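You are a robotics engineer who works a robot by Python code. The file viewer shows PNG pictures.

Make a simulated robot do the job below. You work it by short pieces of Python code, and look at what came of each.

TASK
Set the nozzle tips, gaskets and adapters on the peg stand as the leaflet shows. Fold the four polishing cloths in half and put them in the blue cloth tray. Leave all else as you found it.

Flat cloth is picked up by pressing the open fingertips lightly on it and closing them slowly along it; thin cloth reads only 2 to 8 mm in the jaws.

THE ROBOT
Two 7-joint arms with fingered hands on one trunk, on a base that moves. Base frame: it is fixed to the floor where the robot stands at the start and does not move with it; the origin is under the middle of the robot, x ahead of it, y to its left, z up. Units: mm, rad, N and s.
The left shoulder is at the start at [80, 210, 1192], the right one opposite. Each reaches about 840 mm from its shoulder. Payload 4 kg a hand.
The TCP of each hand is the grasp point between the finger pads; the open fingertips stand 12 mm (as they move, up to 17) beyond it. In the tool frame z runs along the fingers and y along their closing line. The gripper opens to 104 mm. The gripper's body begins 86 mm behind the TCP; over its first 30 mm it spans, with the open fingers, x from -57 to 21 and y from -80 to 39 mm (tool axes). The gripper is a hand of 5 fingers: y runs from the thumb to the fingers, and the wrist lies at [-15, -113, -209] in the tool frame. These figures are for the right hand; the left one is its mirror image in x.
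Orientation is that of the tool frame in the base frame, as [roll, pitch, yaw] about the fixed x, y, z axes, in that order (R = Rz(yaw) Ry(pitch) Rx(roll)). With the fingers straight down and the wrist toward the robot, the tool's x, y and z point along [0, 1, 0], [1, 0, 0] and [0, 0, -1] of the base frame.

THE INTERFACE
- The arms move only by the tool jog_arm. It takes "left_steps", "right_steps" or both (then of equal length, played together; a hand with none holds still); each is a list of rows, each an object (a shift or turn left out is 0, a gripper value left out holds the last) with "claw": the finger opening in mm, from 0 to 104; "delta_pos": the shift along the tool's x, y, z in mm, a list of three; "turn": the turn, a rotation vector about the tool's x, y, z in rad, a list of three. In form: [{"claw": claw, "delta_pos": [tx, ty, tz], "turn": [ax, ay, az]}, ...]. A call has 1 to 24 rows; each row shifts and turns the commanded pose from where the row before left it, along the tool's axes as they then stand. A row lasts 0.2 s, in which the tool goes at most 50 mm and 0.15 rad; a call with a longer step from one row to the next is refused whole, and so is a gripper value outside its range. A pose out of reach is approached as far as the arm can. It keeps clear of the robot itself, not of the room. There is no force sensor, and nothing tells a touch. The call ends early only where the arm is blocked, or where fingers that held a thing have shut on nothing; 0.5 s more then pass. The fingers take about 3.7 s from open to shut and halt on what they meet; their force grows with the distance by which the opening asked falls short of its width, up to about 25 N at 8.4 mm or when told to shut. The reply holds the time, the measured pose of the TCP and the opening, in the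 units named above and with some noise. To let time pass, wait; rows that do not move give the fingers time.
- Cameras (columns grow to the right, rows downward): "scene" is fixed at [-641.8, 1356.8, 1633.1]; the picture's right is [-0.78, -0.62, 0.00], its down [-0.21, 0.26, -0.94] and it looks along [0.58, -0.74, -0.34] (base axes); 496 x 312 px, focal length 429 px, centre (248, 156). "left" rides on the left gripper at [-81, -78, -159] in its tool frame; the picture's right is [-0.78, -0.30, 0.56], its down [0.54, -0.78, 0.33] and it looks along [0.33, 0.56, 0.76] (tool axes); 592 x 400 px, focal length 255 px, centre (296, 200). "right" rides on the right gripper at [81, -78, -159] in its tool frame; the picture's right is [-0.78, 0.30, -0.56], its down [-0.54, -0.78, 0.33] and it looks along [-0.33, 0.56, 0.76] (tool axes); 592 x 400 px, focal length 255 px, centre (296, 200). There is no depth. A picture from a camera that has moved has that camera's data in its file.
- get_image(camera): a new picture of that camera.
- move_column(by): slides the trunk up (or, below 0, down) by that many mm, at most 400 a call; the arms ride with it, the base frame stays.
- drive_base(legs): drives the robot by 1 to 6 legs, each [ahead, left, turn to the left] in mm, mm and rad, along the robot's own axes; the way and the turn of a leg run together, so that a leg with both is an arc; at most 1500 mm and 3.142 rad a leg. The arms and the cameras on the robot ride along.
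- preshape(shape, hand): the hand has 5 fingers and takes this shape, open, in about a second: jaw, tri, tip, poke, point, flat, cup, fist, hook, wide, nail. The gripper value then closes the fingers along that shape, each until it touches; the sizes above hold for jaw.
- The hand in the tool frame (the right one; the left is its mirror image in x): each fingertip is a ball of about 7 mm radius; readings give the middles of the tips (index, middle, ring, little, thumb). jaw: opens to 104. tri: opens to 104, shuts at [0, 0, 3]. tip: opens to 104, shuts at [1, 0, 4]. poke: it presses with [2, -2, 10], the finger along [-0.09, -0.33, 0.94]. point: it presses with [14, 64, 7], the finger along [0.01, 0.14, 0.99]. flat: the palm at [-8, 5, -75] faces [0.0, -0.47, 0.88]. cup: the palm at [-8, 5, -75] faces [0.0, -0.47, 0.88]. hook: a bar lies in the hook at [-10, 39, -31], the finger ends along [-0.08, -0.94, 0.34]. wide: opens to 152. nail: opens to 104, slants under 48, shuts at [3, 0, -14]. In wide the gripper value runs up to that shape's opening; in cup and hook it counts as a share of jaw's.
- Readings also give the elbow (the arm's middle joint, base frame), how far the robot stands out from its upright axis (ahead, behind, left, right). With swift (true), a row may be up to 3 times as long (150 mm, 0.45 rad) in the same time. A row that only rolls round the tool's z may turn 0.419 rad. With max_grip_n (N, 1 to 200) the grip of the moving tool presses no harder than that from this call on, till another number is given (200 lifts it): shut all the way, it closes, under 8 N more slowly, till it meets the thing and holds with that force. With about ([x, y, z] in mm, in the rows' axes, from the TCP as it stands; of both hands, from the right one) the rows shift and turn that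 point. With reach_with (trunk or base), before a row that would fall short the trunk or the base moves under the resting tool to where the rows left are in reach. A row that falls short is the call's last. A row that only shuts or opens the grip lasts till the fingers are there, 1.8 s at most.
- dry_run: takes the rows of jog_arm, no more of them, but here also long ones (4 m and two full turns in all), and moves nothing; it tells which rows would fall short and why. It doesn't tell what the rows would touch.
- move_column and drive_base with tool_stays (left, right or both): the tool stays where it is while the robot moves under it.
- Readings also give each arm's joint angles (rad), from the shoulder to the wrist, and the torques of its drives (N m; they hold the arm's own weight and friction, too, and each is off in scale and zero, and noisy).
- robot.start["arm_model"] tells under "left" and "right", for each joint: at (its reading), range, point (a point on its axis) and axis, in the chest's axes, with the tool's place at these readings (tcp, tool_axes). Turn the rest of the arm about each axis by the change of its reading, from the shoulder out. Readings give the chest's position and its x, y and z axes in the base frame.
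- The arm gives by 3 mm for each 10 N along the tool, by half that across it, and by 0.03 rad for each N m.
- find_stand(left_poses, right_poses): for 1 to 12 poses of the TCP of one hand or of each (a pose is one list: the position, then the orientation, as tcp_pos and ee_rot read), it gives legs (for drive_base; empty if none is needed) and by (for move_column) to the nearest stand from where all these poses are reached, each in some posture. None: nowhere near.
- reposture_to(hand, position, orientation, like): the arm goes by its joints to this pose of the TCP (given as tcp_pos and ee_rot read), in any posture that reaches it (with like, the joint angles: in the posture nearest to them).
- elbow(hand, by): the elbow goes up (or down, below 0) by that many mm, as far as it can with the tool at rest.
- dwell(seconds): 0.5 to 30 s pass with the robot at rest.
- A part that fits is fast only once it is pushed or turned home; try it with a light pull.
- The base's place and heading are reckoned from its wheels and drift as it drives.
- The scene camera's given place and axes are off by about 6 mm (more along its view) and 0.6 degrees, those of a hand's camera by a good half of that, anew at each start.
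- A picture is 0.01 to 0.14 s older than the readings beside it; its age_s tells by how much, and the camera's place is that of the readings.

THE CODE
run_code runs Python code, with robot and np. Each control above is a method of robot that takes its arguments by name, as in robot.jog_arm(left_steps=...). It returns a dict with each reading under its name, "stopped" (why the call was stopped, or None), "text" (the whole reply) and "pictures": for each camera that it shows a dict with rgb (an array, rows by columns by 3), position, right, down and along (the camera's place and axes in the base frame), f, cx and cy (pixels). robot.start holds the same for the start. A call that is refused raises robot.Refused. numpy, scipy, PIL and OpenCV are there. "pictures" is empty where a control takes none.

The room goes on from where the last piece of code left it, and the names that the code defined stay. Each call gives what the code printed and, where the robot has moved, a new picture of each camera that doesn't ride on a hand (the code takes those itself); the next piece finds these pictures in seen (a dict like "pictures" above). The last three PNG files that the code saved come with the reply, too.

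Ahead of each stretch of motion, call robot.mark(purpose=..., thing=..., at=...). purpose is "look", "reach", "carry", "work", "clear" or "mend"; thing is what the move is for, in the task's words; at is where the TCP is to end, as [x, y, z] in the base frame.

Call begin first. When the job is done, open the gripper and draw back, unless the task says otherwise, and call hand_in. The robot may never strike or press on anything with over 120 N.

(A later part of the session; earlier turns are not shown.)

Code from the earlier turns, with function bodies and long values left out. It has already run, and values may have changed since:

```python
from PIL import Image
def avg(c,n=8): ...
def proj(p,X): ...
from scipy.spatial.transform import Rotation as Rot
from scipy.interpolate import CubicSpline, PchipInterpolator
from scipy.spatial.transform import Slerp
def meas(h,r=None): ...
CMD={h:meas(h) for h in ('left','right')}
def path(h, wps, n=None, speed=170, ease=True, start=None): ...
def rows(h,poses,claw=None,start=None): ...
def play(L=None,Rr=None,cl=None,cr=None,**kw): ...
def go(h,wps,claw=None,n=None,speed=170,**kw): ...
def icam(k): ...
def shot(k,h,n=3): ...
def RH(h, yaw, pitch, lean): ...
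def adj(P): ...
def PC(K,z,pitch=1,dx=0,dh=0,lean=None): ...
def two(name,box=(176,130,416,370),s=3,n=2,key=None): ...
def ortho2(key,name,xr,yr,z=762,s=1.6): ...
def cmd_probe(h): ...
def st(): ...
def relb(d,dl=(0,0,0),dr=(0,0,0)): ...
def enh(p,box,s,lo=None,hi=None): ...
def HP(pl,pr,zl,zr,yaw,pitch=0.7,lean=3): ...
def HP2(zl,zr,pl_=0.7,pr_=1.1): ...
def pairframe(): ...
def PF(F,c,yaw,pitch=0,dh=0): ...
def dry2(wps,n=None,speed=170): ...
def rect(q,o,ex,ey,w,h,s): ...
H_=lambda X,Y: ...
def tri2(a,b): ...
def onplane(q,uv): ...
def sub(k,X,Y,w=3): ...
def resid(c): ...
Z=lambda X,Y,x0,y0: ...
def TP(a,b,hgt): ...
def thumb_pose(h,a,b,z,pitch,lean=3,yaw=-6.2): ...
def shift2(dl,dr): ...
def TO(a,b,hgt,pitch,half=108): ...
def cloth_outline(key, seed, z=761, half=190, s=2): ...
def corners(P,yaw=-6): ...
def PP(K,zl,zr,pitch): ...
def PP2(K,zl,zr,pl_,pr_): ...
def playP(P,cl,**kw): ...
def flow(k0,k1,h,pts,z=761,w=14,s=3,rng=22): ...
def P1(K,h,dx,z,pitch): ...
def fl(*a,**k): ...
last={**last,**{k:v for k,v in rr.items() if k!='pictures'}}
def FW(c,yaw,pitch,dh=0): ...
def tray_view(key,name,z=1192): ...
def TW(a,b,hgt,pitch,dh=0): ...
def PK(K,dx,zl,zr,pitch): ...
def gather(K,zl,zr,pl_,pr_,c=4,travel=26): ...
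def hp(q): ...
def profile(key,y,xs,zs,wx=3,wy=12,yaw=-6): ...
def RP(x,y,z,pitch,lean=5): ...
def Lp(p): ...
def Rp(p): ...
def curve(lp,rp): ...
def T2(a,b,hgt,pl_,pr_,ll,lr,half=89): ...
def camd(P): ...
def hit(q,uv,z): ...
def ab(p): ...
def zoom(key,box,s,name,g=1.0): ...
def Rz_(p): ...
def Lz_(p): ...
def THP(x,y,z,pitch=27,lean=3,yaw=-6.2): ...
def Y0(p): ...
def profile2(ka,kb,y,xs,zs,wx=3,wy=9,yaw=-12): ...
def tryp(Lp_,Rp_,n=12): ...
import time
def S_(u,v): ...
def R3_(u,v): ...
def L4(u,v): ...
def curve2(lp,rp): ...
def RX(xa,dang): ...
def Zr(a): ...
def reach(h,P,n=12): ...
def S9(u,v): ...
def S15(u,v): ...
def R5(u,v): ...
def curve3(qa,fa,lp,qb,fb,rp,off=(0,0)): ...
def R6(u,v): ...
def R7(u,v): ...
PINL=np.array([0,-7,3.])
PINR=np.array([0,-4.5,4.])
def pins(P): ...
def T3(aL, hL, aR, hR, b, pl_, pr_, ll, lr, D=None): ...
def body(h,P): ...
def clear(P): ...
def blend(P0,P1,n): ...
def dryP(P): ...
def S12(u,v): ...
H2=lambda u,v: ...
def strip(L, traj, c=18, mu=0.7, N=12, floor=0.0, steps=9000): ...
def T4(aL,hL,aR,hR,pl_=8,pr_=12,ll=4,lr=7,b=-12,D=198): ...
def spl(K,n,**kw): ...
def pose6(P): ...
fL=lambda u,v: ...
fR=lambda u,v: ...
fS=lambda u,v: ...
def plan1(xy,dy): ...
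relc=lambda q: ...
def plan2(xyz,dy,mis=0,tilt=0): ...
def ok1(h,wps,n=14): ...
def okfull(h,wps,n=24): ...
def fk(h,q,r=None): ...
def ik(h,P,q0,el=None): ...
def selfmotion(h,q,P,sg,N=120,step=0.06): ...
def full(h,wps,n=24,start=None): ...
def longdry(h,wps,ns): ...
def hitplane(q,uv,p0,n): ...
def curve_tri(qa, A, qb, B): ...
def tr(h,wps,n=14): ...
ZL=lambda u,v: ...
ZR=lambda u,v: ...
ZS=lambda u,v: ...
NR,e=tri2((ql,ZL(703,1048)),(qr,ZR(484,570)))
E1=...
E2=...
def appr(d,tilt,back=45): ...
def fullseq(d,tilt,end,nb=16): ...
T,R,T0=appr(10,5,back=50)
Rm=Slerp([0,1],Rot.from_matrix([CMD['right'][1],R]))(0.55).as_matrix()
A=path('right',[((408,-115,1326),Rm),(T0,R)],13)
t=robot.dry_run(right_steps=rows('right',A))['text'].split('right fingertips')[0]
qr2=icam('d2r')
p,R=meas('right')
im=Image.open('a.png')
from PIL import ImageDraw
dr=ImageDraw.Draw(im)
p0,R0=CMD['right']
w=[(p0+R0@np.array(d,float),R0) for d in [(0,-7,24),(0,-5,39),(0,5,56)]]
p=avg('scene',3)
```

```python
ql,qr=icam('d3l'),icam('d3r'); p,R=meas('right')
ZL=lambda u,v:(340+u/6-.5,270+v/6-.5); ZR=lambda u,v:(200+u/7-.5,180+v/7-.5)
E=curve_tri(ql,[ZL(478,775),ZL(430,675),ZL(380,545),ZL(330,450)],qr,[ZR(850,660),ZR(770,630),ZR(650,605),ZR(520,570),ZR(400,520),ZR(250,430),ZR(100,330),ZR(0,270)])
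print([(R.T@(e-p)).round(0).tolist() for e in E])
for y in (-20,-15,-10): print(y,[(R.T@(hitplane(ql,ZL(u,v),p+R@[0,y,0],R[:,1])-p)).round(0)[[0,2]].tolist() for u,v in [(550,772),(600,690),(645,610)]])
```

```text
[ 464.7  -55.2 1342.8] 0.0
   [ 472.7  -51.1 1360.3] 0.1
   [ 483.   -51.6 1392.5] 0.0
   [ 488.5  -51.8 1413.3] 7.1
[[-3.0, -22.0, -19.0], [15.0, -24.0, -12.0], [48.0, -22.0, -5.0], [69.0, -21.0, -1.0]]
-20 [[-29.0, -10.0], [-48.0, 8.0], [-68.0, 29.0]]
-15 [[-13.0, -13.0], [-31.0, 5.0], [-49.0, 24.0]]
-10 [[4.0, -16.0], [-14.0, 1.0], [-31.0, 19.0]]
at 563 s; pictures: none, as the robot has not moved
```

```python
p0,R0=CMD['right']
A=[(p0+R0@np.array([0,-11*min(1,(i+1)/5),0.]),R0) for i in range(5)]; A.append(A[-1])
robot.mark(purpose='reach',thing='pink cloth corner',at=A[-1][0].round(0).tolist())
r=play(None,A,None,0,max_grip_n=13)
time.sleep(1.0)
shot('d4r','right',2); shot('d4l','left',2)
zoom('d4r',(200,180,350,330),7,'a.png',0.7); zoom('d4l',(340,270,500,400),6,'b.png',0.8); st(); print(last['right_joint angles'])
```

```text
right tcp [ 484.7  -62.4 1345. ] err [-1.13 -0.82  0.17] roterr(mrad) [-2. -1. -0.] grip 0.0 elbow [-25.0, 1.0, 1239.0]
t 564.2 stopped None chest [-121.6, 7.3, 1459.3]
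left [-1.3 -0.8  0.3] [[511.6, -19.4, 1527.5], [502.1, -8.1, 1525.7], [500.8, -21.1, 1523.3]] [[-7.9, 1.8, 4.2], [6.9, 2.2, 5.5], [-1.5, -8.0, 4.4]]
right [-1.1 -0.8  0.2] [[489.9, -67.2, 1353.8], [489.0, -65.0, 1336.6], [485.6, -50.1, 1345.2]] [[9.1, 5.6, 3.5], [-8.0, 3.3, 4.5], [0.5, -12.0, 3.0]]
[1.761, -0.775, -1.997, 1.613, -1.752, -0.679, 2.457]
at 566 s; pictures: scene, a.png, b.png
```

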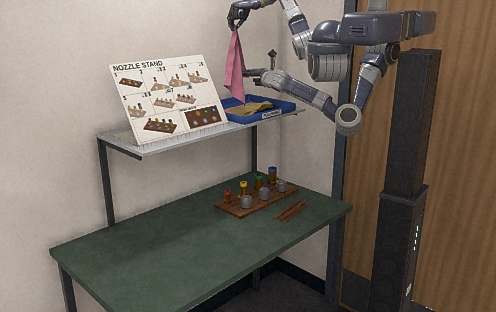

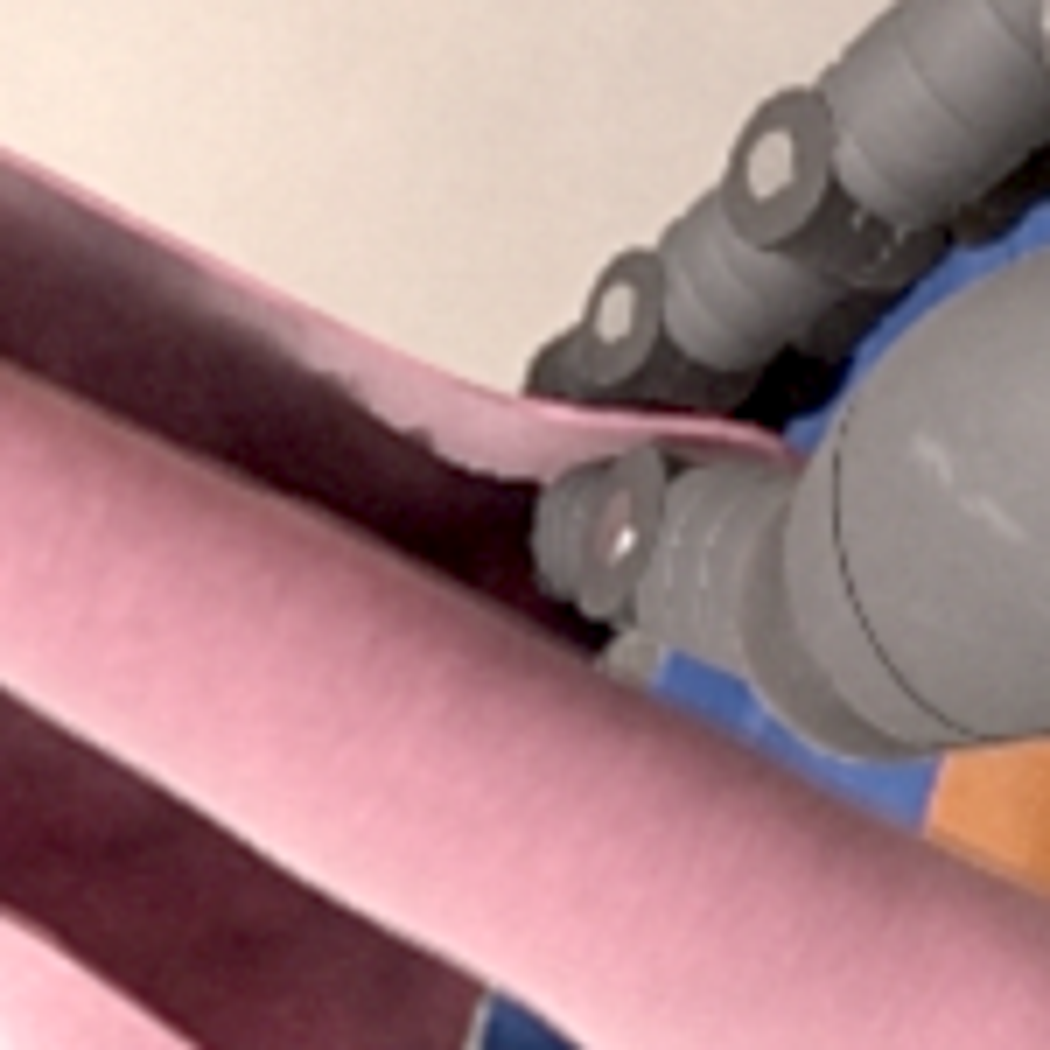

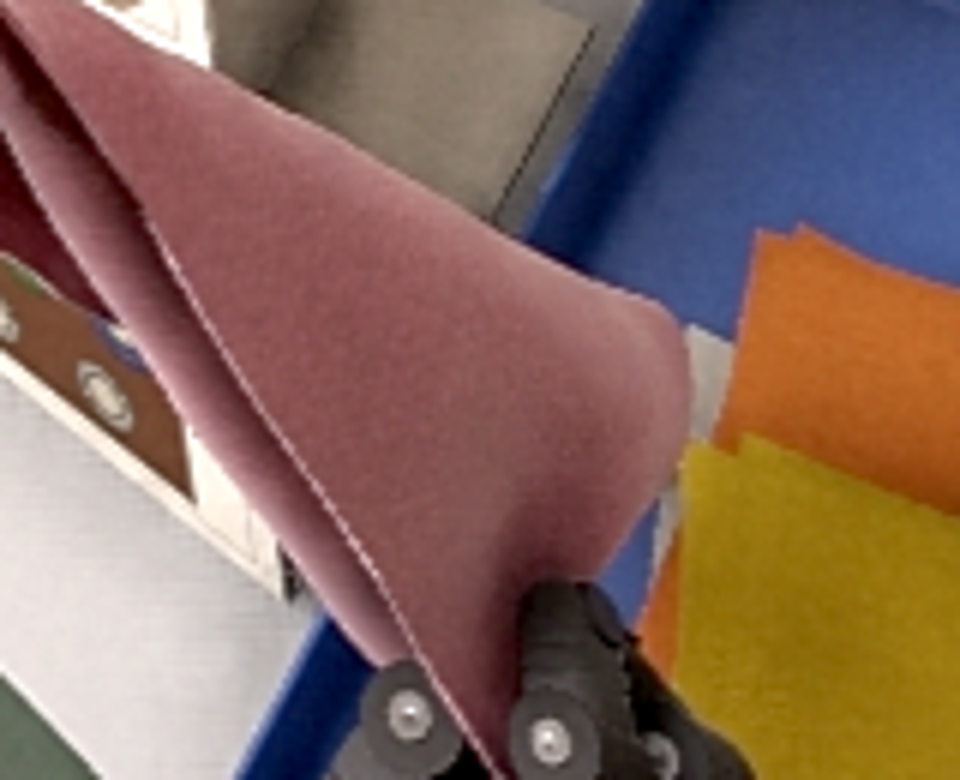

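```python
def blend2(P0,P1,n,dip=4):
    l0,r0=pins(P0); l1,r1=pins(P1); D0=np.linalg.norm(l0-r0); D1=np.linalg.norm(l1-r1); u0=(l0-r0)/D0; u1=(l1-r1)/D1; out=[]
    t=np.arange(1,n+1)/n; a=0.2; tt=np.linspace(0,1,1001); v=np.minimum(1,np.minimum(tt,1-tt)/a+0.12); c=np.r_[0,np.cumsum((v[1:]+v[:-1])/2)]; t=np.interp(t,tt,c/c[-1])
    ax=np.cross(u0,u1); ang=np.arccos(u0@u1); ax/=np.linalg.norm(ax)
    for s in t:
        u=Rot.from_rotvec(ax*ang*s).apply(u0); r_=r0+(r1-r0)*np.array([s,s**1.1,1-(1-s)**1.6]); l_=r_+u*(D0+(D1-D0)*s**1.2)
        RL=Slerp([0,1],Rot.from_matrix([P0['left'][1],P1['left'][1]]))(s).as_matrix(); RR=Slerp([0,1],Rot.from_matrix([P0['right'][1],P1['right'][1]]))(s).as_matrix()
        out.append({'left':(l_-RL@PINL,RL),'right':(r_-RR@PINR,RR)})
    return out
PINL=np.array([0,-3.,4]); PINR=np.array([0,-4.,4])
DL=204.
end=T3(-50,300,-50,300,-5,14,14,6,10)
P=blend2(CMD,end,22)
for p_ in P[::3]+[P[-1]]: l_,r_=pins(p_); print(l_.round(0),r_.round(0),np.linalg.norm(l_-r_).round(0),clear(p_),camd(p_))
print(max(np.linalg.norm(r_['turn']) for r_ in rows('right',[p_['right'] for p_ in P])))
dryP(P)
q=np.array(last['right_joint angles'])
for p_ in P:
    q,e=ik('right',p_['right'],q); pts=fk('right',q)[2]; print(q.round(2),round(e,1),pts[3].round(0),pts[5].round(0))
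```

```text
[ 504.  -14. 1527.] [ 489.  -58. 1347.] 186.0 (147, (6, 0)) [ 142. -147.  211.]
[ 505.   -4. 1539.] [ 487.  -75. 1367.] 187.0 (128, (6, 0)) [ 127. -110.  197.]
[ 505.    6. 1548.] [ 484. -102. 1393.] 190.0 (105, (3, 0)) [105. -58. 171.]
[ 505.   10. 1546.] [ 482. -130. 1416.] 193.0 (92, (3, 0)) [ 81. -12. 138.]
[ 503.    8. 1534.] [ 479. -160. 1436.] 196.0 (75, (0, 0)) [58. 28. 99.]
[ 501.   -2. 1511.] [ 477. -190. 1451.] 199.0 (47, (0, 0)) [36. 60. 58.]
[ 497.  -20. 1480.] [ 474. -220. 1460.] 202.0 (41, (0, 0)) [18. 82. 16.]
[ 495.  -32. 1462.] [ 473. -235. 1462.] 204.0 (45, (0, 0)) [10. 88. -4.]
[ 495.  -32. 1462.] [ 473. -235. 1462.] 204.0 (45, (0, 0)) [10. 88. -4.]
0.0893761881039911
right hand would fall short: row 8, 9, 10, 11, 12, 13, 14, 15, 16, 17, 18, 19, 20 (row 8: the arm would meet the other arm; short by 10.0 mm and 0.07 rad; another posture of the arm reaches the last pose; with reach_with the robot looks for a place from which the rows are in reach)

[ 1.77 -0.79 -1.99  1.62 -1.73 -0.66  2.41] 0.0 [ -21.    3. 1242.] [ 259.   10. 1352.]
[ 1.76 -0.8  -1.97  1.65 -1.67 -0.62  2.29] 0.0 [ -22.    7. 1246.] [ 257.    1. 1359.]
[ 1.76 -0.83 -1.94  1.7  -1.56 -0.58  2.1 ] 0.0 [ -21.   12. 1251.] [ 254.  -12. 1370.]
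[ 1.79 -0.84 -1.95  1.76 -1.36 -0.57  1.82] 0.0 [ -15.   13. 1253.] [ 252.  -29. 1384.]
[ 1.84 -0.82 -2.01  1.82 -1.14 -0.62  1.53] 0.0 [  -4.    8. 1249.] [ 250.  -49. 1401.]
[ 1.87 -0.89 -1.98  1.86 -0.96 -0.63  1.21] 0.0 [   5.   21. 1265.] [ 249.  -68. 1418.]
[ 1.87 -1.05 -1.88  1.9  -0.78 -0.61  0.81] 0.0 [  13.   48. 1304.] [ 248.  -86. 1435.]
[ 1.87 -1.15 -1.82  1.93 -0.68 -0.62  0.53] 6.7 [  17.   62. 1333.] [ 244.  -98. 1446.]
[ 1.87 -1.15 -1.84  1.97 -0.66 -0.66  0.44] 19.5 [  17.   62. 1333.] [ 237. -104. 1452.]
[ 1.87 -1.15 -1.86  2.   -0.66 -0.69  0.35] 32.5 [  17.   62. 1332.] [ 231. -108. 1458.]
[ 1.87 -1.15 -1.87  2.02 -0.65 -0.72  0.27] 45.6 [  17.   62. 1332.] [ 225. -111. 1463.]
[ 1.87 -1.15 -1.89  2.04 -0.66 -0.74  0.19] 58.7 [  17.   62. 1332.] [ 220. -114. 1468.]
[ 1.87 -1.15 -1.9   2.06 -0.67 -0.76  0.11] 71.6 [  17.   62. 1331.] [ 215. -117. 1472.]
[ 1.87 -1.15 -1.92  2.08 -0.68 -0.78  0.04] 84.4 [  17.   62. 1331.] [ 210. -118. 1475.]
[ 1.87 -1.15 -1.93  2.09 -0.7  -0.8  -0.04] 96.9 [  18.   61. 1331.] [ 206. -120. 1479.]
[ 1.87 -1.15 -1.94  2.11 -0.72 -0.82 -0.11] 109.1 [  18.   61. 1331.] [ 203. -121. 1482.]
[ 1.87 -1.15 -1.95  2.12 -0.74 -0.83 -0.19] 120.8 [  18.   61. 1331.] [ 200. -121. 1485.]
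[ 1.87 -1.15 -1.96  2.13 -0.76 -0.84 -0.26] 132.1 [  18.   61. 1330.] [ 198. -122. 1487.]
[ 1.87 -1.15 -1.97  2.13 -0.78 -0.85 -0.33] 141.9 [  18.   61. 1330.] [ 196. -122. 1489.]
[ 1.87 -1.15 -1.98  2.13 -0.8  -0.86 -0.39] 148.9 [  18.   61. 1330.] [ 195. -122. 1490.]
[ 1.87 -1.15 -1.98  2.14 -0.82 -0.86 -0.42] 153.4 [  18.   61. 1330.] [ 194. -122. 1491.]
[ 1.87 -1.15 -1.98  2.14 -0.82 -0.87 -0.44] 155.6 [  18.   61. 1330.] [ 194. -122. 1491.]
at 566 s; pictures: scene
```

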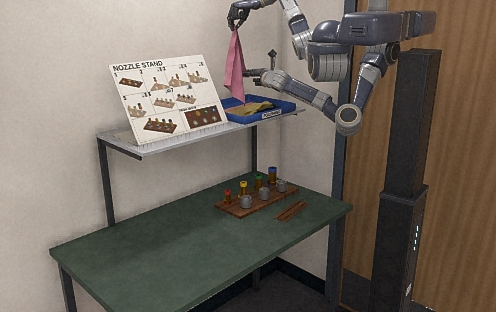

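```python
def blend3(P0,P1,n,tw=0.5,sw0=0.15,lw=1.0,fwd=0):
    l0,r0=pins(P0); l1,r1=pins(P1); D0=np.linalg.norm(l0-r0); D1=np.linalg.norm(l1-r1); u0=(l0-r0)/D0; u1=(l1-r1)/D1; out=[]
    t=np.arange(1,n+1)/n; a=0.15; tt=np.linspace(0,1,1001); v=np.minimum(1,np.minimum(tt,1-tt)/a+0.15); c=np.r_[0,np.cumsum((v[1:]+v[:-1])/2)]; t=np.interp(t,tt,c/c[-1])
    ax=np.cross(u0,u1); ang=np.arccos(u0@u1); ax/=np.linalg.norm(ax)
    R0,R1=P0['right'][1],P1['right'][1]
    sa=np.cross(R0[:,0],R1[:,0]); sang=np.arccos(R0[:,0]@R1[:,0]); sa/=np.linalg.norm(sa)
    Sw=Rot.from_rotvec(sa*sang).as_matrix(); twv=Rot.from_matrix((Sw@R0).T@R1).as_rotvec()
    for s in t:
        a_=1-(1-min(1,s/tw))**1.5; b_=np.clip((s-sw0)/(1-sw0),0,1); b_=0.5*b_+0.5*b_*b_*(3-2*b_); sp=0.35*s+0.65*b_
        u=Rot.from_rotvec(ax*ang*sp).apply(u0); r_=r0+(r1-r0)*np.array([sp,sp,1-(1-b_)**1.5])+np.array([fwd*np.sin(np.pi*s),0,0]); l_=r_+u*(D0+(D1-D0)*s**1.2)
        RL=Slerp([0,1],Rot.from_matrix([P0['left'][1],P1['left'][1]]))(min(1,s/lw)).as_matrix()
        RR=Rot.from_rotvec(sa*sang*b_).as_matrix()@R0@Rot.from_rotvec(twv*a_).as_matrix()
        out.append({'left':(l_-RL@PINL,RL),'right':(r_-RR@PINR,RR)})
    return out
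def dq(P):
    t=robot.dry_run(**{h+'_steps':rows(h,[q[h] for q in P]) for h in ('left','right')})['text'].split('left fingertips')[0]
    return 'ok' if 'every row' in t else t[:150].replace('\n',' ')
for tw,sw0,lw in [(0.5,0.15,1),(0.6,0.1,0.7),(0.8,0.05,0.7),(0.7,0.25,0.7),(1.0,0.0,0.7)]:
    res=[]
    for n in (20,24):
        P=blend3(CMD,end,n,tw,sw0,lw); res.append(dq(P))
    q=np.array(last['right_joint angles']); ey=[]
    for p_ in P:
        q,e=ik('right',p_['right'],q); ey.append(fk('right',q)[2][3][1])
    print(tw,sw0,lw,res,round(max(np.linalg.norm(r_['turn']) for r_ in rows('right',[p_['right'] for p_ in P])),3),min(clear(p_)[0] for p_ in P),round(min(ey)),q.round(2),round(e))
```

```text
0.5 0.15 1 ['right hand would fall short: row 5, 6, 7, 8, 9, 10, 11, 12, 13, 14, 15, 17 (row 5: joint 1 at its end (1 is at the shoulder); short by 7.0 mm and 0.08', 'right hand would fall short: row 6, 7, 8, 9, 10, 11, 12, 13, 14, 15, 16, 17, 19, 22 (row 6: joint 1 at its end (1 is at the shoulder); short by 8.0 mm'] 0.126 44 -41 [ 1.87 -1.15 -1.98  2.14 -0.82 -0.87 -0.44] 156
0.6 0.1 0.7 ['right hand would fall short: row 5, 6, 7, 8, 9, 10, 11, 12, 14, 16 (row 5: joint 1 at its end (1 is at the shoulder); short by 4.0 mm and 0.035 rad; a', 'right hand would fall short: row 6, 7, 8, 9, 10, 11, 12, 13, 14, 16, 18, 20 (row 6: joint 1 at its end (1 is at the shoulder); short by 4.0 mm and 0.0'] 0.113 45 -42 [ 1.87 -1.15 -1.98  2.14 -0.82 -0.87 -0.44] 156
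0.8 0.05 0.7 ['right hand would fall short: row 6, 7, 8, 9, 10, 11, 12, 13, 14, 15, 18 (row 6: joint 1 at its end (1 is at the shoulder); short by 12.0 mm and 0.105 ', 'right hand would fall short: row 7, 8, 9, 10, 11, 12, 13, 14, 15, 16, 17, 18, 21 (row 7: joint 1 at its end (1 is at the shoulder); short by 9.0 mm an'] 0.103 45 -32 [ 1.87 -1.15 -1.98  2.14 -0.82 -0.87 -0.44] 156
0.7 0.25 0.7 ['right hand would fall short: row 7, 8, 9, 10, 11, 12, 13, 14, 15, 16, 17, 19 (row 7: joint 1 at its end (1 is at the shoulder); short by 13.0 mm and 0', 'right hand would fall short: row 8, 9, 10, 11, 12, 13, 14, 15, 16, 17, 18, 19, 20, 21 (row 8: joint 1 at its end (1 is at the shoulder); short by 12.0'] 0.115 45 -41 [ 1.87 -1.15 -1.98  2.14 -0.82 -0.87 -0.44] 156
1.0 0.0 0.7 ['right hand would fall short: row 6, 7, 8, 9, 10, 11, 12, 13, 14, 15, 16, 17, 18 (row 6: joint 1 at its end (1 is at the shoulder); short by 5.0 mm and', 'right hand would fall short: row 8, 9, 10, 11, 12, 13, 14, 15, 16, 17, 18, 19, 20, 21, 23 (row 8: joint 1, 2 at its end (1 is at the shoulder); short '] 0.096 45 -24 [ 1.87 -1.15 -1.98  2.14 -0.82 -0.87 -0.44] 156
at 566 s; pictures: scene
```

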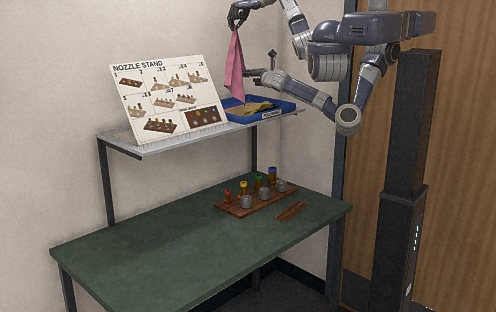

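```python
def keypath(keys,n,ease=True):
    # keys: (right pinch, RR, edge direction, distance, RL)
    l0,r0=pins(CMD); K=[(r0,CMD['right'][1],(l0-r0)/np.linalg.norm(l0-r0),np.linalg.norm(l0-r0),CMD['left'][1])]+[(np.array(k[0],float),k[1],np.array(k[2],float)/np.linalg.norm(k[2]),k[3],k[4]) for k in keys]
    d=[max(np.linalg.norm(K[i+1][0]-K[i][0]),300*Rot.from_matrix(K[i+1][1]@K[i][1].T).magnitude(),300*Rot.from_matrix(K[i+1][4]@K[i][4].T).magnitude(),1) for i in range(len(K)-1)]; s=np.r_[0,np.cumsum(d)]
    f=PchipInterpolator(s,np.array([np.r_[k[0],k[2],k[3]] for k in K])); sr=Slerp(s,Rot.from_matrix([k[1] for k in K])); sl=Slerp(s,Rot.from_matrix([k[4] for k in K]))
    t=np.arange(1,n+1)/n
    if ease:
        a=min(0.3,2/n); tt=np.linspace(0,1,1001); v=np.minimum(1,np.minimum(tt,1-tt)/a+0.15); c=np.r_[0,np.cumsum((v[1:]+v[:-1])/2)]; t=np.interp(t,tt,c/c[-1])
    out=[]
    for x in np.clip(t*s[-1],0,s[-1]):
        v=f(x); r_=v[:3]; l_=r_+v[3:6]/np.linalg.norm(v[3:6])*v[6]; RR=sr(x).as_matrix(); RL=sl(x).as_matrix()
        out.append({'left':(l_-RL@PINL,RL),'right':(r_-RR@PINR,RR)})
    return out
def simq(P,h='right',show=True):
    q=np.array(last[h+'_joint angles'])
    for i,p_ in enumerate(P):
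        q,e=ik(h,p_[h],q); pts=fk(h,q)[2]
        if show and (i%2==1): print(p_[h][0].round(0),q.round(2),round(e,1),pts[3].round(0),pts[5].round(0))
le,re_=pins(end)
K1=((410,-100,1340),RX([0,0,1],38),(0.1,0.35,0.93),187,RH('left',22,20,4))
K2=((400,-95,1342),RX([0,0.1,1],58),(0.1,0.45,0.88),189,RH('left',12,18,4))
Rh=Slerp([0,1],Rot.from_matrix([K2[1],end['right'][1]]))(0.45).as_matrix()
K3=((460,-150,1400),Rh,(0.1,0.75,0.65),196,RH('left',3,16,5))
K4=(re_,end['right'][1],le-re_,204,end['left'][1])
P=keypath([K1,K2,K3,K4],24); simq(P); print(dq(P),min(clear(p_)[0] for p_ in P),round(max(np.linalg.norm(r_['turn']) for r_ in rows('right',[p_['right'] for p_ in P])),3))
print(dq(keypath([K1,K2],12)))
```

```text
[ 459.  -79. 1343.] [ 1.65 -0.65 -1.89  1.8  -1.42 -0.57  2.22] 0.0 [ -48.  -25. 1217.] [ 225.  -31. 1342.]
[ 425.  -99. 1341.] [ 1.57 -0.28 -1.85  2.02 -0.85 -0.61  2.02] 0.0 [ -64. -124. 1170.] [ 187.  -96. 1333.]
[ 409. -106. 1340.] [ 1.55  0.07 -1.83  2.1  -0.47 -0.58  2.03] 0.0 [ -64. -228. 1160.] [ 175. -148. 1325.]
[ 403. -103. 1341.] [ 1.4   0.38 -1.69  2.12 -0.13 -0.55  2.  ] 0.0 [ -45. -318. 1181.] [ 180. -188. 1332.]
[ 402. -101. 1344.] [ 1.33  0.7  -1.64  2.09  0.14 -0.49  2.01] 0.0 [ -19. -396. 1230.] [ 195. -220. 1346.]
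[ 420. -113. 1359.] [ 1.2   1.   -1.53  2.07  0.33 -0.6   2.  ] 0.0 [  27. -446. 1296.] [ 218. -234. 1393.]
[ 447. -135. 1384.] [ 1.14  1.35 -1.47  1.97  0.64 -0.62  1.9 ] 0.0 [  59. -477. 1390.] [ 250. -253. 1447.]
[ 463. -157. 1406.] [ 1.13  1.63 -1.46  1.87  0.96 -0.6   1.71] 0.0 [  66. -483. 1474.] [ 272. -265. 1498.]
[ 468. -177. 1423.] [ 1.12  1.8  -1.44  1.78  1.24 -0.66  1.44] 0.0 [  65. -476. 1525.] [ 284. -270. 1543.]
[ 472. -198. 1441.] [ 1.09  1.91 -1.4   1.69  1.42 -0.78  1.17] 0.0 [  68. -466. 1554.] [ 296. -272. 1583.]
[ 475. -221. 1457.] [ 1.06  1.99 -1.38  1.59  1.52 -0.9   0.96] 0.0 [  71. -455. 1577.] [ 306. -271. 1618.]
[ 476. -236. 1467.] [ 1.04  2.04 -1.38  1.54  1.56 -0.98  0.84] 0.0 [  73. -447. 1590.] [ 312. -270. 1637.]
ok 45 0.097
ok
at 566 s; pictures: scene
```

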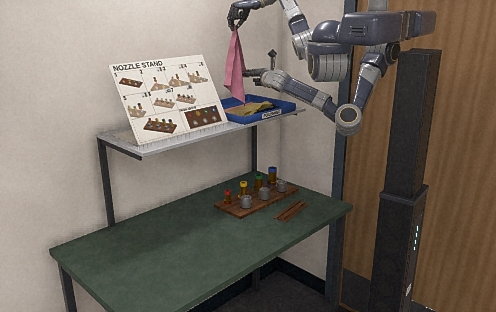

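```python
def wallgap(el): return el[1]-80-(-529-0.098*(el[0]+77))
def simq(P,h='right',show=True):
    q=np.array(last[h+'_joint angles']); g=[]
    for i,p_ in enumerate(P):
        q,e=ik(h,p_[h],q); pts=fk(h,q)[2]; g.append(wallgap(pts[3]))
        if show and (i%2==1): print(p_[h][0].round(0),q.round(2),round(e,1),pts[3].round(0),pts[5].round(0),round(g[-1]))
    return round(min(g))
end=T3(-85,305,-85,305,95,14,14,6,8); le,re_=pins(end); print(le,re_)
K1=((408,-100,1340),RX([0,0,1],38),(0.1,0.35,0.93),187,RH('left',22,20,4))
K2=((400,-85,1342),RX([0,0.1,1],52),(0.1,0.45,0.88),189,RH('left',12,18,4))
Rh=Slerp([0,1],Rot.from_matrix([K2[1],end['right'][1]]))(0.45).as_matrix()
K3=((440,-85,1400),Rh,(0.1,0.75,0.65),196,RH('left',3,16,5))
K4=(re_,end['right'][1],le-re_,204,end['left'][1])
P=keypath([K1,K2,K3,K4],24); simq(P); print(dq(P),dq(keypath([K1,K2,K3,K4],20)),min(clear(p_)[0] for p_ in P))
for p_ in P[1::3]: print(pins(p_)[0].round(0),pins(p_)[1].round(0))
```

```text
[ 470.77   71.03 1467.  ] [ 448.74 -131.78 1467.  ]
[ 458.  -81. 1343.] [ 1.65 -0.65 -1.89  1.81 -1.41 -0.57  2.22] 0.0 [ -49.  -26. 1216.] [ 224.  -33. 1342.] 426
[ 425. -100. 1341.] [ 1.56 -0.29 -1.84  2.02 -0.86 -0.61  2.02] 0.0 [ -65. -123. 1170.] [ 186.  -96. 1333.] 327
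[ 407. -106. 1340.] [ 1.54  0.08 -1.85  2.11 -0.52 -0.6   2.1 ] 0.0 [ -63. -234. 1161.] [ 173. -146. 1325.] 216
[ 401.  -93. 1342.] [ 1.36  0.34 -1.69  2.13 -0.22 -0.59  2.03] 0.0 [ -43. -308. 1177.] [ 177. -174. 1333.] 145
[ 404.  -90. 1348.] [ 1.2   0.61 -1.56  2.14 -0.02 -0.69  2.  ] 0.0 [  -2. -370. 1212.] [ 188. -191. 1360.] 86
[ 419.  -90. 1367.] [ 1.03  0.89 -1.41  2.12  0.19 -0.87  1.96] 0.0 [  57. -412. 1268.] [ 208. -193. 1408.] 50
[ 436.  -90. 1390.] [ 0.92  1.16 -1.3   2.05  0.44 -1.    1.87] 0.0 [ 105. -433. 1335.] [ 231. -190. 1460.] 34
[ 443.  -90. 1410.] [ 0.85  1.38 -1.24  1.98  0.66 -1.1   1.74] 0.0 [ 133. -437. 1394.] [ 246. -183. 1507.] 32
[ 447.  -95. 1427.] [ 0.81  1.54 -1.19  1.9   0.85 -1.18  1.58] 0.0 [ 148. -434. 1444.] [ 258. -176. 1550.] 37
[ 449. -107. 1445.] [ 0.78  1.68 -1.16  1.8   1.01 -1.27  1.39] 0.0 [ 155. -427. 1484.] [ 270. -170. 1589.] 45
[ 451. -122. 1461.] [ 0.74  1.8  -1.15  1.69  1.12 -1.36  1.2 ] 0.0 [ 159. -417. 1518.] [ 281. -164. 1624.] 55
[ 452. -133. 1472.] [ 0.72  1.86 -1.15  1.63  1.18 -1.41  1.08] 0.0 [ 160. -410. 1537.] [ 288. -159. 1643.] 63
ok ok 39
[ 477.  -30. 1522.] [ 461.  -76. 1342.]
[ 433.  -39. 1516.] [ 415.  -99. 1340.]
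[ 420.   -8. 1511.] [ 401.  -88. 1341.]
[ 429.   21. 1513.] [ 410.  -85. 1355.]
[ 454.   51. 1525.] [ 434.  -85. 1387.]
[ 463.   75. 1525.] [ 443.  -88. 1415.]
[ 468.   84. 1507.] [ 447. -104. 1440.]
[ 471.   74. 1472.] [ 449. -128. 1464.]
at 566 s; pictures: scene
```

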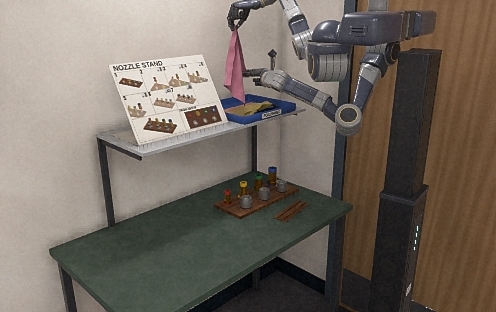

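```python
P=keypath([K1,K2],9); print(dq(P))
if dq(P)=='ok':
    robot.mark(purpose='work',thing='pink cloth',at=P[-1]['right'][0].round(0).tolist())
    r=playP(P,0); print(last['left_joint angles'],last['right_joint angles'],last['stands out'])
    two('a.png',box=(100,60,500,400),s=2,n=1,key='e0')
```

```text
ok
left tcp [ 420.4    4.  1514.5] err [-0.15  2.78  0.36] roterr(mrad) [  0.   0. -33.] grip 0.0 elbow [103.0, -41.1, 1415.0]
right tcp [ 400.   -91.9 1342.3] err [-0.68 -1.31 -0.26] roterr(mrad) [-3.  1. -1.] grip 0.0 elbow [-63.0, -209.0, 1160.0]
t 569.0 stopped None chest [-122.4, 6.4, 1460.5]
[-1.016, 1.478, 0.494, 1.47, -1.143, -1.649, 0.044] [0.977, 0.021, -1.063, 2.128, 0.312, -0.613, 1.227] [580.0, 270.0, 300.0, 300.0]
at 570 s; pictures: scene, a.png
```

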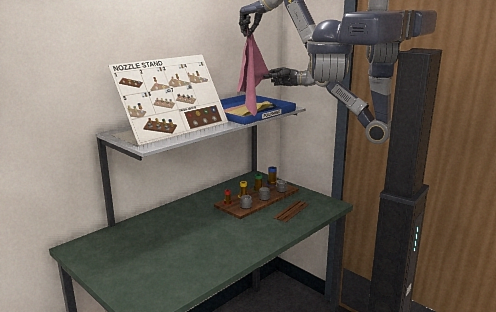

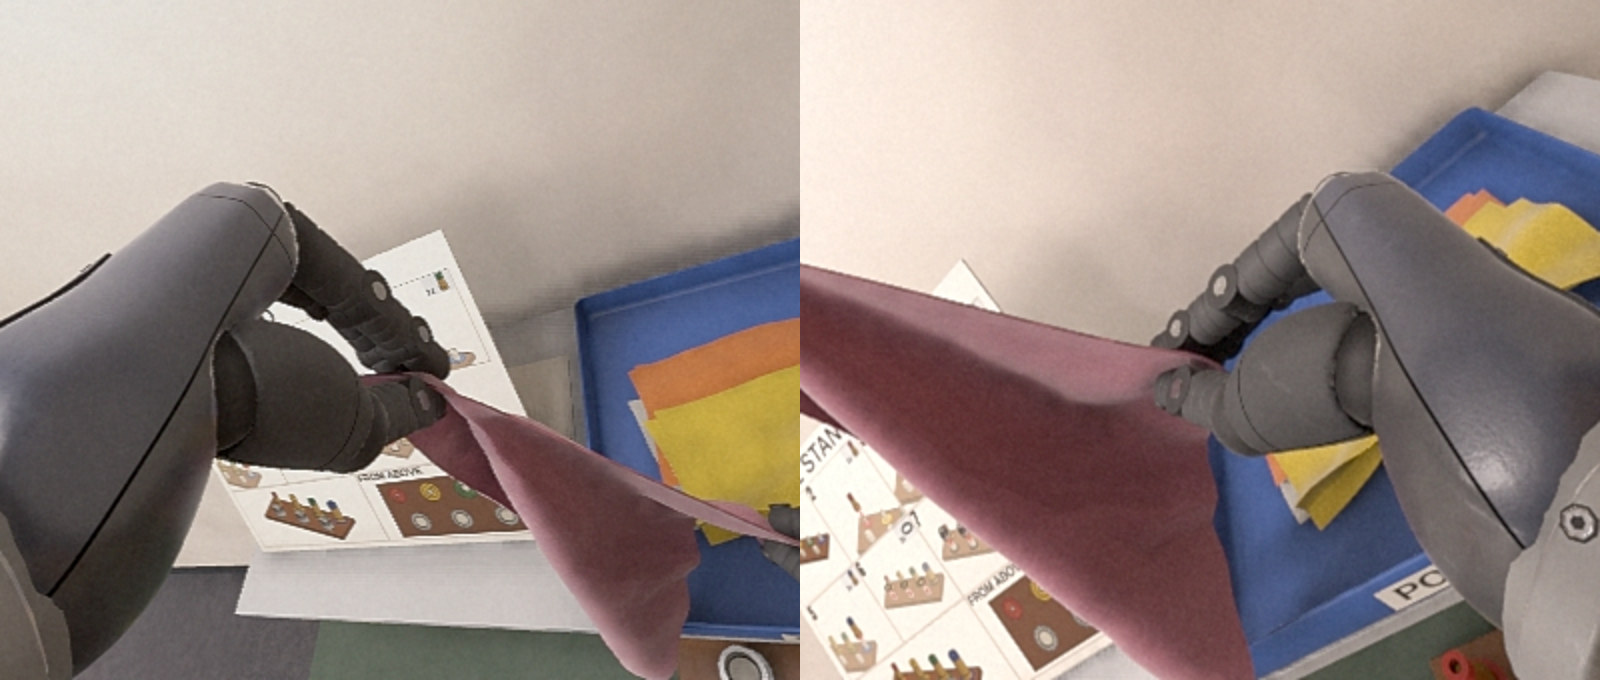

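```python
c=cmd_probe('left'); print(c-meas('left')[0], c-CMD['left'][0], cmd_probe('right')-CMD['right'][0])
CMD['left']=(c+0.3,meas('left')[1])
end=T3(-100,305,-100,305,90,14,14,6,8); le,re_=pins(end)
Rh=Slerp([0,1],Rot.from_matrix([CMD['right'][1],end['right'][1]]))(0.45).as_matrix()
K3=((430,-85,1400),Rh,(0.1,0.75,0.65),195,RH('left',3,16,5))
K4=(re_,end['right'][1],le-re_,202,end['left'][1])
P=keypath([K3,K4],15); simq(P); print(dq(P),dq(keypath([K3,K4],18)),min(clear(p_)[0] for p_ in P))
```

```text
[-0.3   0.38  0.05] [-0.45  3.16  0.41] [-0.89 -0.64 -0.19]
[ 410.  -90. 1356.] [ 0.86  0.25 -1.02  2.13  0.22 -0.77  1.41] 0.0 [ -16. -265. 1167.] [ 194. -191. 1369.] 190
[ 422.  -90. 1376.] [ 0.76  0.56 -0.95  2.11  0.28 -1.01  1.45] 0.0 [  51. -318. 1199.] [ 212. -193. 1420.] 144
[ 430.  -90. 1395.] [ 0.68  0.82 -0.9   2.07  0.4  -1.22  1.42] 0.0 [ 108. -350. 1246.] [ 227. -189. 1471.] 117
[ 433.  -91. 1415.] [ 0.63  1.05 -0.87  2.    0.54 -1.4   1.35] 0.0 [ 150. -365. 1299.] [ 238. -181. 1519.] 106
[ 434.  -99. 1433.] [ 0.59  1.24 -0.84  1.91  0.67 -1.53  1.24] 0.0 [ 178. -373. 1350.] [ 249. -174. 1564.] 101
[ 435. -115. 1452.] [ 0.57  1.4  -0.82  1.81  0.77 -1.64  1.1 ] 0.0 [ 193. -376. 1396.] [ 260. -169. 1604.] 100
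[ 436. -132. 1468.] [ 0.56  1.53 -0.83  1.71  0.85 -1.72  0.95] 0.0 [ 201. -376. 1435.] [ 270. -164. 1637.] 101
ok ok 37
at 573 s; pictures: scene
```

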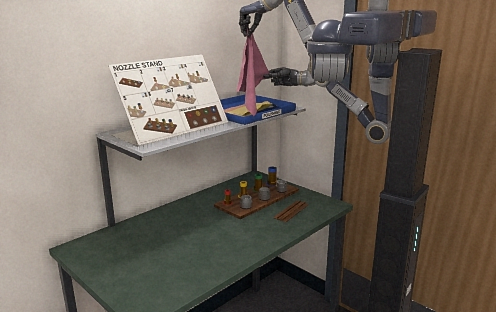

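```python
DL=203.
end=T3(-65,292,-65,292,-3,14,14,6,8); le,re_=pins(end)
Rh=Slerp([0,1],Rot.from_matrix([CMD['right'][1],end['right'][1]]))(0.45).as_matrix()
K3=((440,-120,1400),Rh,(0.1,0.75,0.65),195,RH('left',3,16,5))
K4=(re_,end['right'][1],le-re_,203,end['left'][1])
P=keypath([K3,K4],15); g=simq(P); print(g,dq(P),dq(keypath([K3,K4],18)),min(clear(p_)[0] for p_ in P))
```

```text
[ 411.  -94. 1356.] [ 0.87  0.26 -1.01  2.12  0.24 -0.77  1.4 ] 0.0 [ -15. -267. 1168.] [ 195. -194. 1370.] 188
[ 426. -104. 1377.] [ 0.8   0.57 -0.95  2.1   0.35 -1.    1.42] 0.0 [  49. -325. 1202.] [ 216. -207. 1422.] 136
[ 438. -118. 1396.] [ 0.77  0.83 -0.9   2.04  0.51 -1.17  1.35] 0.0 [  96. -364. 1249.] [ 235. -217. 1471.] 102
[ 446. -135. 1413.] [ 0.76  1.05 -0.86  1.95  0.66 -1.31  1.24] 0.0 [ 128. -390. 1298.] [ 251. -225. 1518.] 79
[ 453. -159. 1429.] [ 0.76  1.22 -0.83  1.85  0.79 -1.41  1.09] 0.0 [ 146. -406. 1345.] [ 268. -234. 1560.] 65
[ 458. -190. 1444.] [ 0.77  1.37 -0.82  1.73  0.89 -1.49  0.91] 0.0 [ 154. -417. 1387.] [ 283. -245. 1596.] 54
[ 461. -224. 1456.] [ 0.78  1.48 -0.83  1.63  0.95 -1.56  0.73] 0.0 [ 155. -425. 1420.] [ 295. -256. 1625.] 46
45 ok ok 38
at 573 s; pictures: scene
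```

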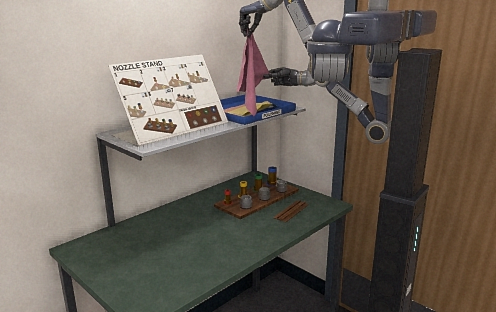

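```python
robot.mark(purpose='work',thing='pink cloth',at=P[-1]['right'][0].round(0).tolist())
r=playP(P,0); print(last['left_joint angles'],last['right_joint angles'],last['stands out'],wallgap(last['right_elbow']))
time.sleep(2.0)
two('a.png',box=(0,60,500,400),s=1.8,n=1,key='e1')
p=avg('scene',3); SC2=p; Image.fromarray(p['rgb']).crop((200,10,320,130)).resize((1080,1080),Image.BICUBIC).save('b.png'); st()
```

```text
left tcp [ 481.7  -30.2 1457.6] err [-0.3  -1.35 -0.99] roterr(mrad) [ 2. -0. -1.] grip 0.0 elbow [123.0, -27.0, 1413.0]
right tcp [ 460.3 -231.7 1458.3] err [-0.64  0.04 -0.51] roterr(mrad) [ 4.  2. -2.] grip 0.0 elbow [148.0, -430.0, 1433.0]
t 576.6 stopped None chest [-121.1, 5.4, 1462.7]
[-0.922, 1.454, 0.698, 1.332, -0.841, -1.506, -0.14] [0.81, 1.515, -0.85, 1.634, 0.983, -1.553, 0.719] [640.0, 270.0, 300.0, 520.0] 41.049999999999955
left [-0.3 -1.3 -1. ] [[483.3, -38.7, 1454.8], [486.0, -24.3, 1452.1], [474.2, -29.5, 1451.8]] [[-7.9, 1.8, 4.2], [6.9, 2.2, 5.5], [0.3, -8.7, 3.8]]
right [-0.6  0.  -0.5] [[463.0, -221.9, 1456.2], [461.3, -239.0, 1452.7], [452.8, -230.8, 1451.5]] [[9.6, 1.0, 3.8], [-7.9, 0.4, 4.8], [-0.6, -9.0, 4.7]]
at 578 s; pictures: scene, a.png, b.png
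```

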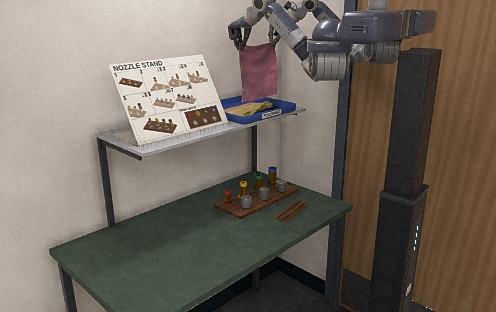

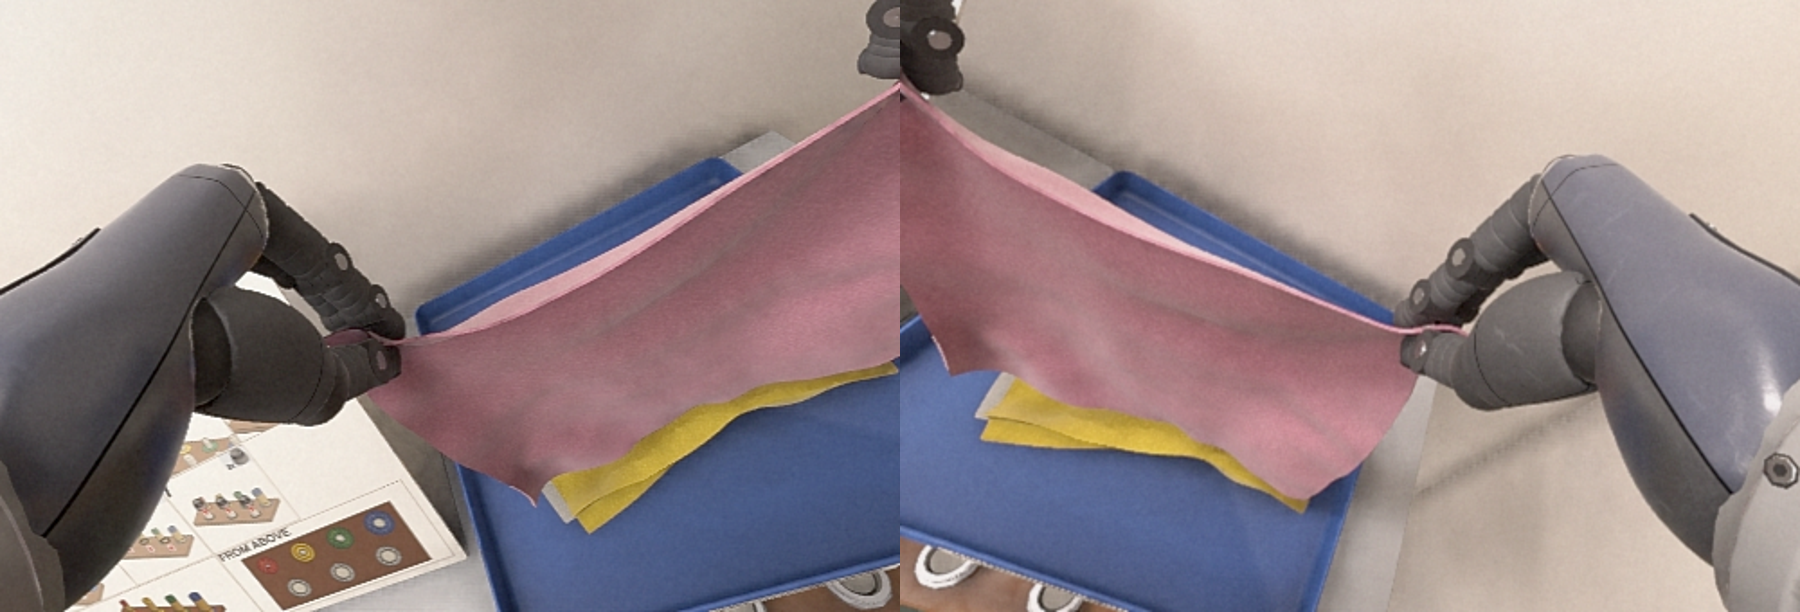

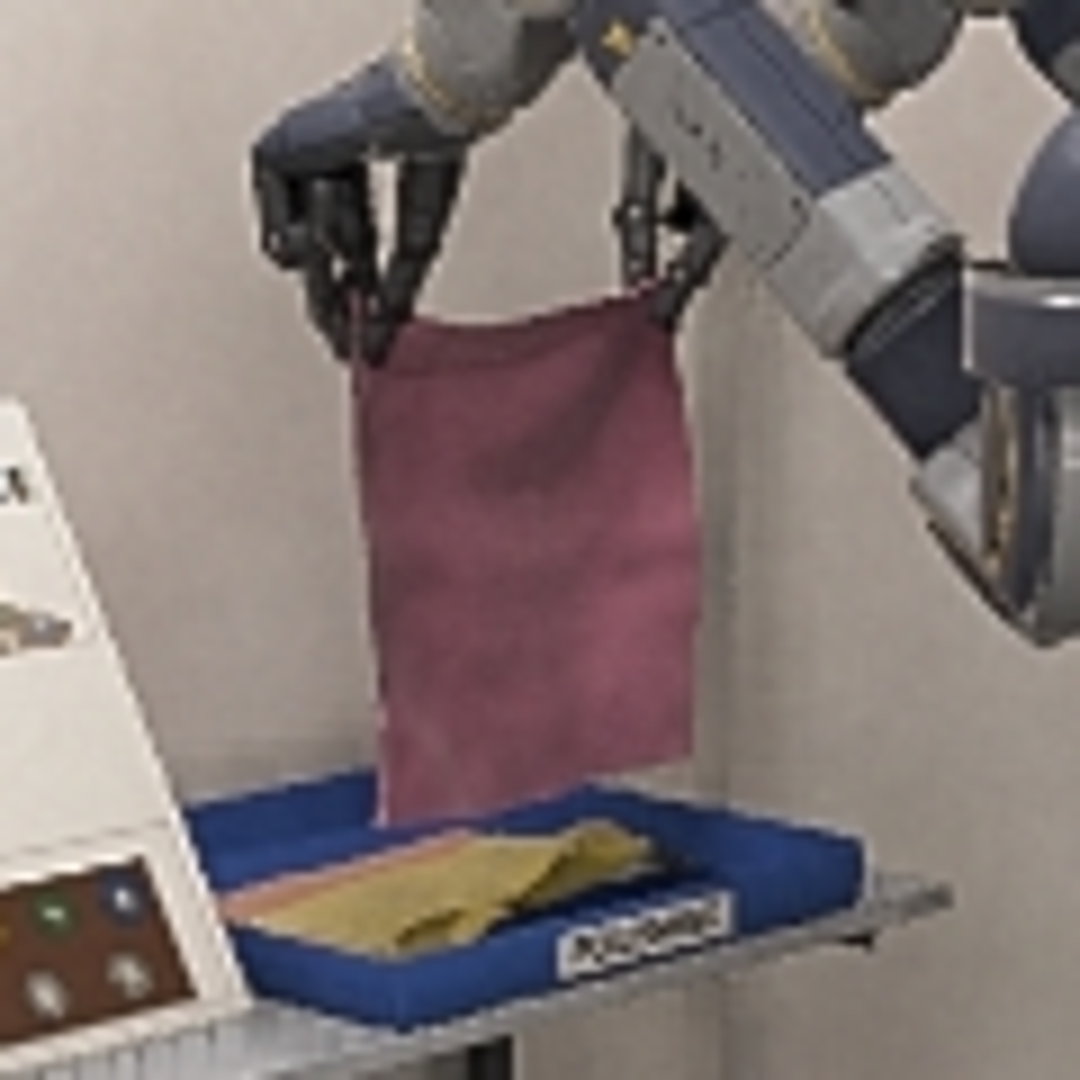

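```python
shot('e1l','left',3); shot('e1r','right',3); SC2=avg('scene',5)
zoom('e1l',(300,200,592,380),5,'a.png',0.8); zoom('e1r',(0,200,310,380),5,'b.png',0.8)
Image.fromarray(SC2['rgb']).crop((225,80,295,125)).resize((1260,810),Image.BICUBIC).save('c.png')
```

```text
at 578 s; pictures: a.png, b.png, c.png
```

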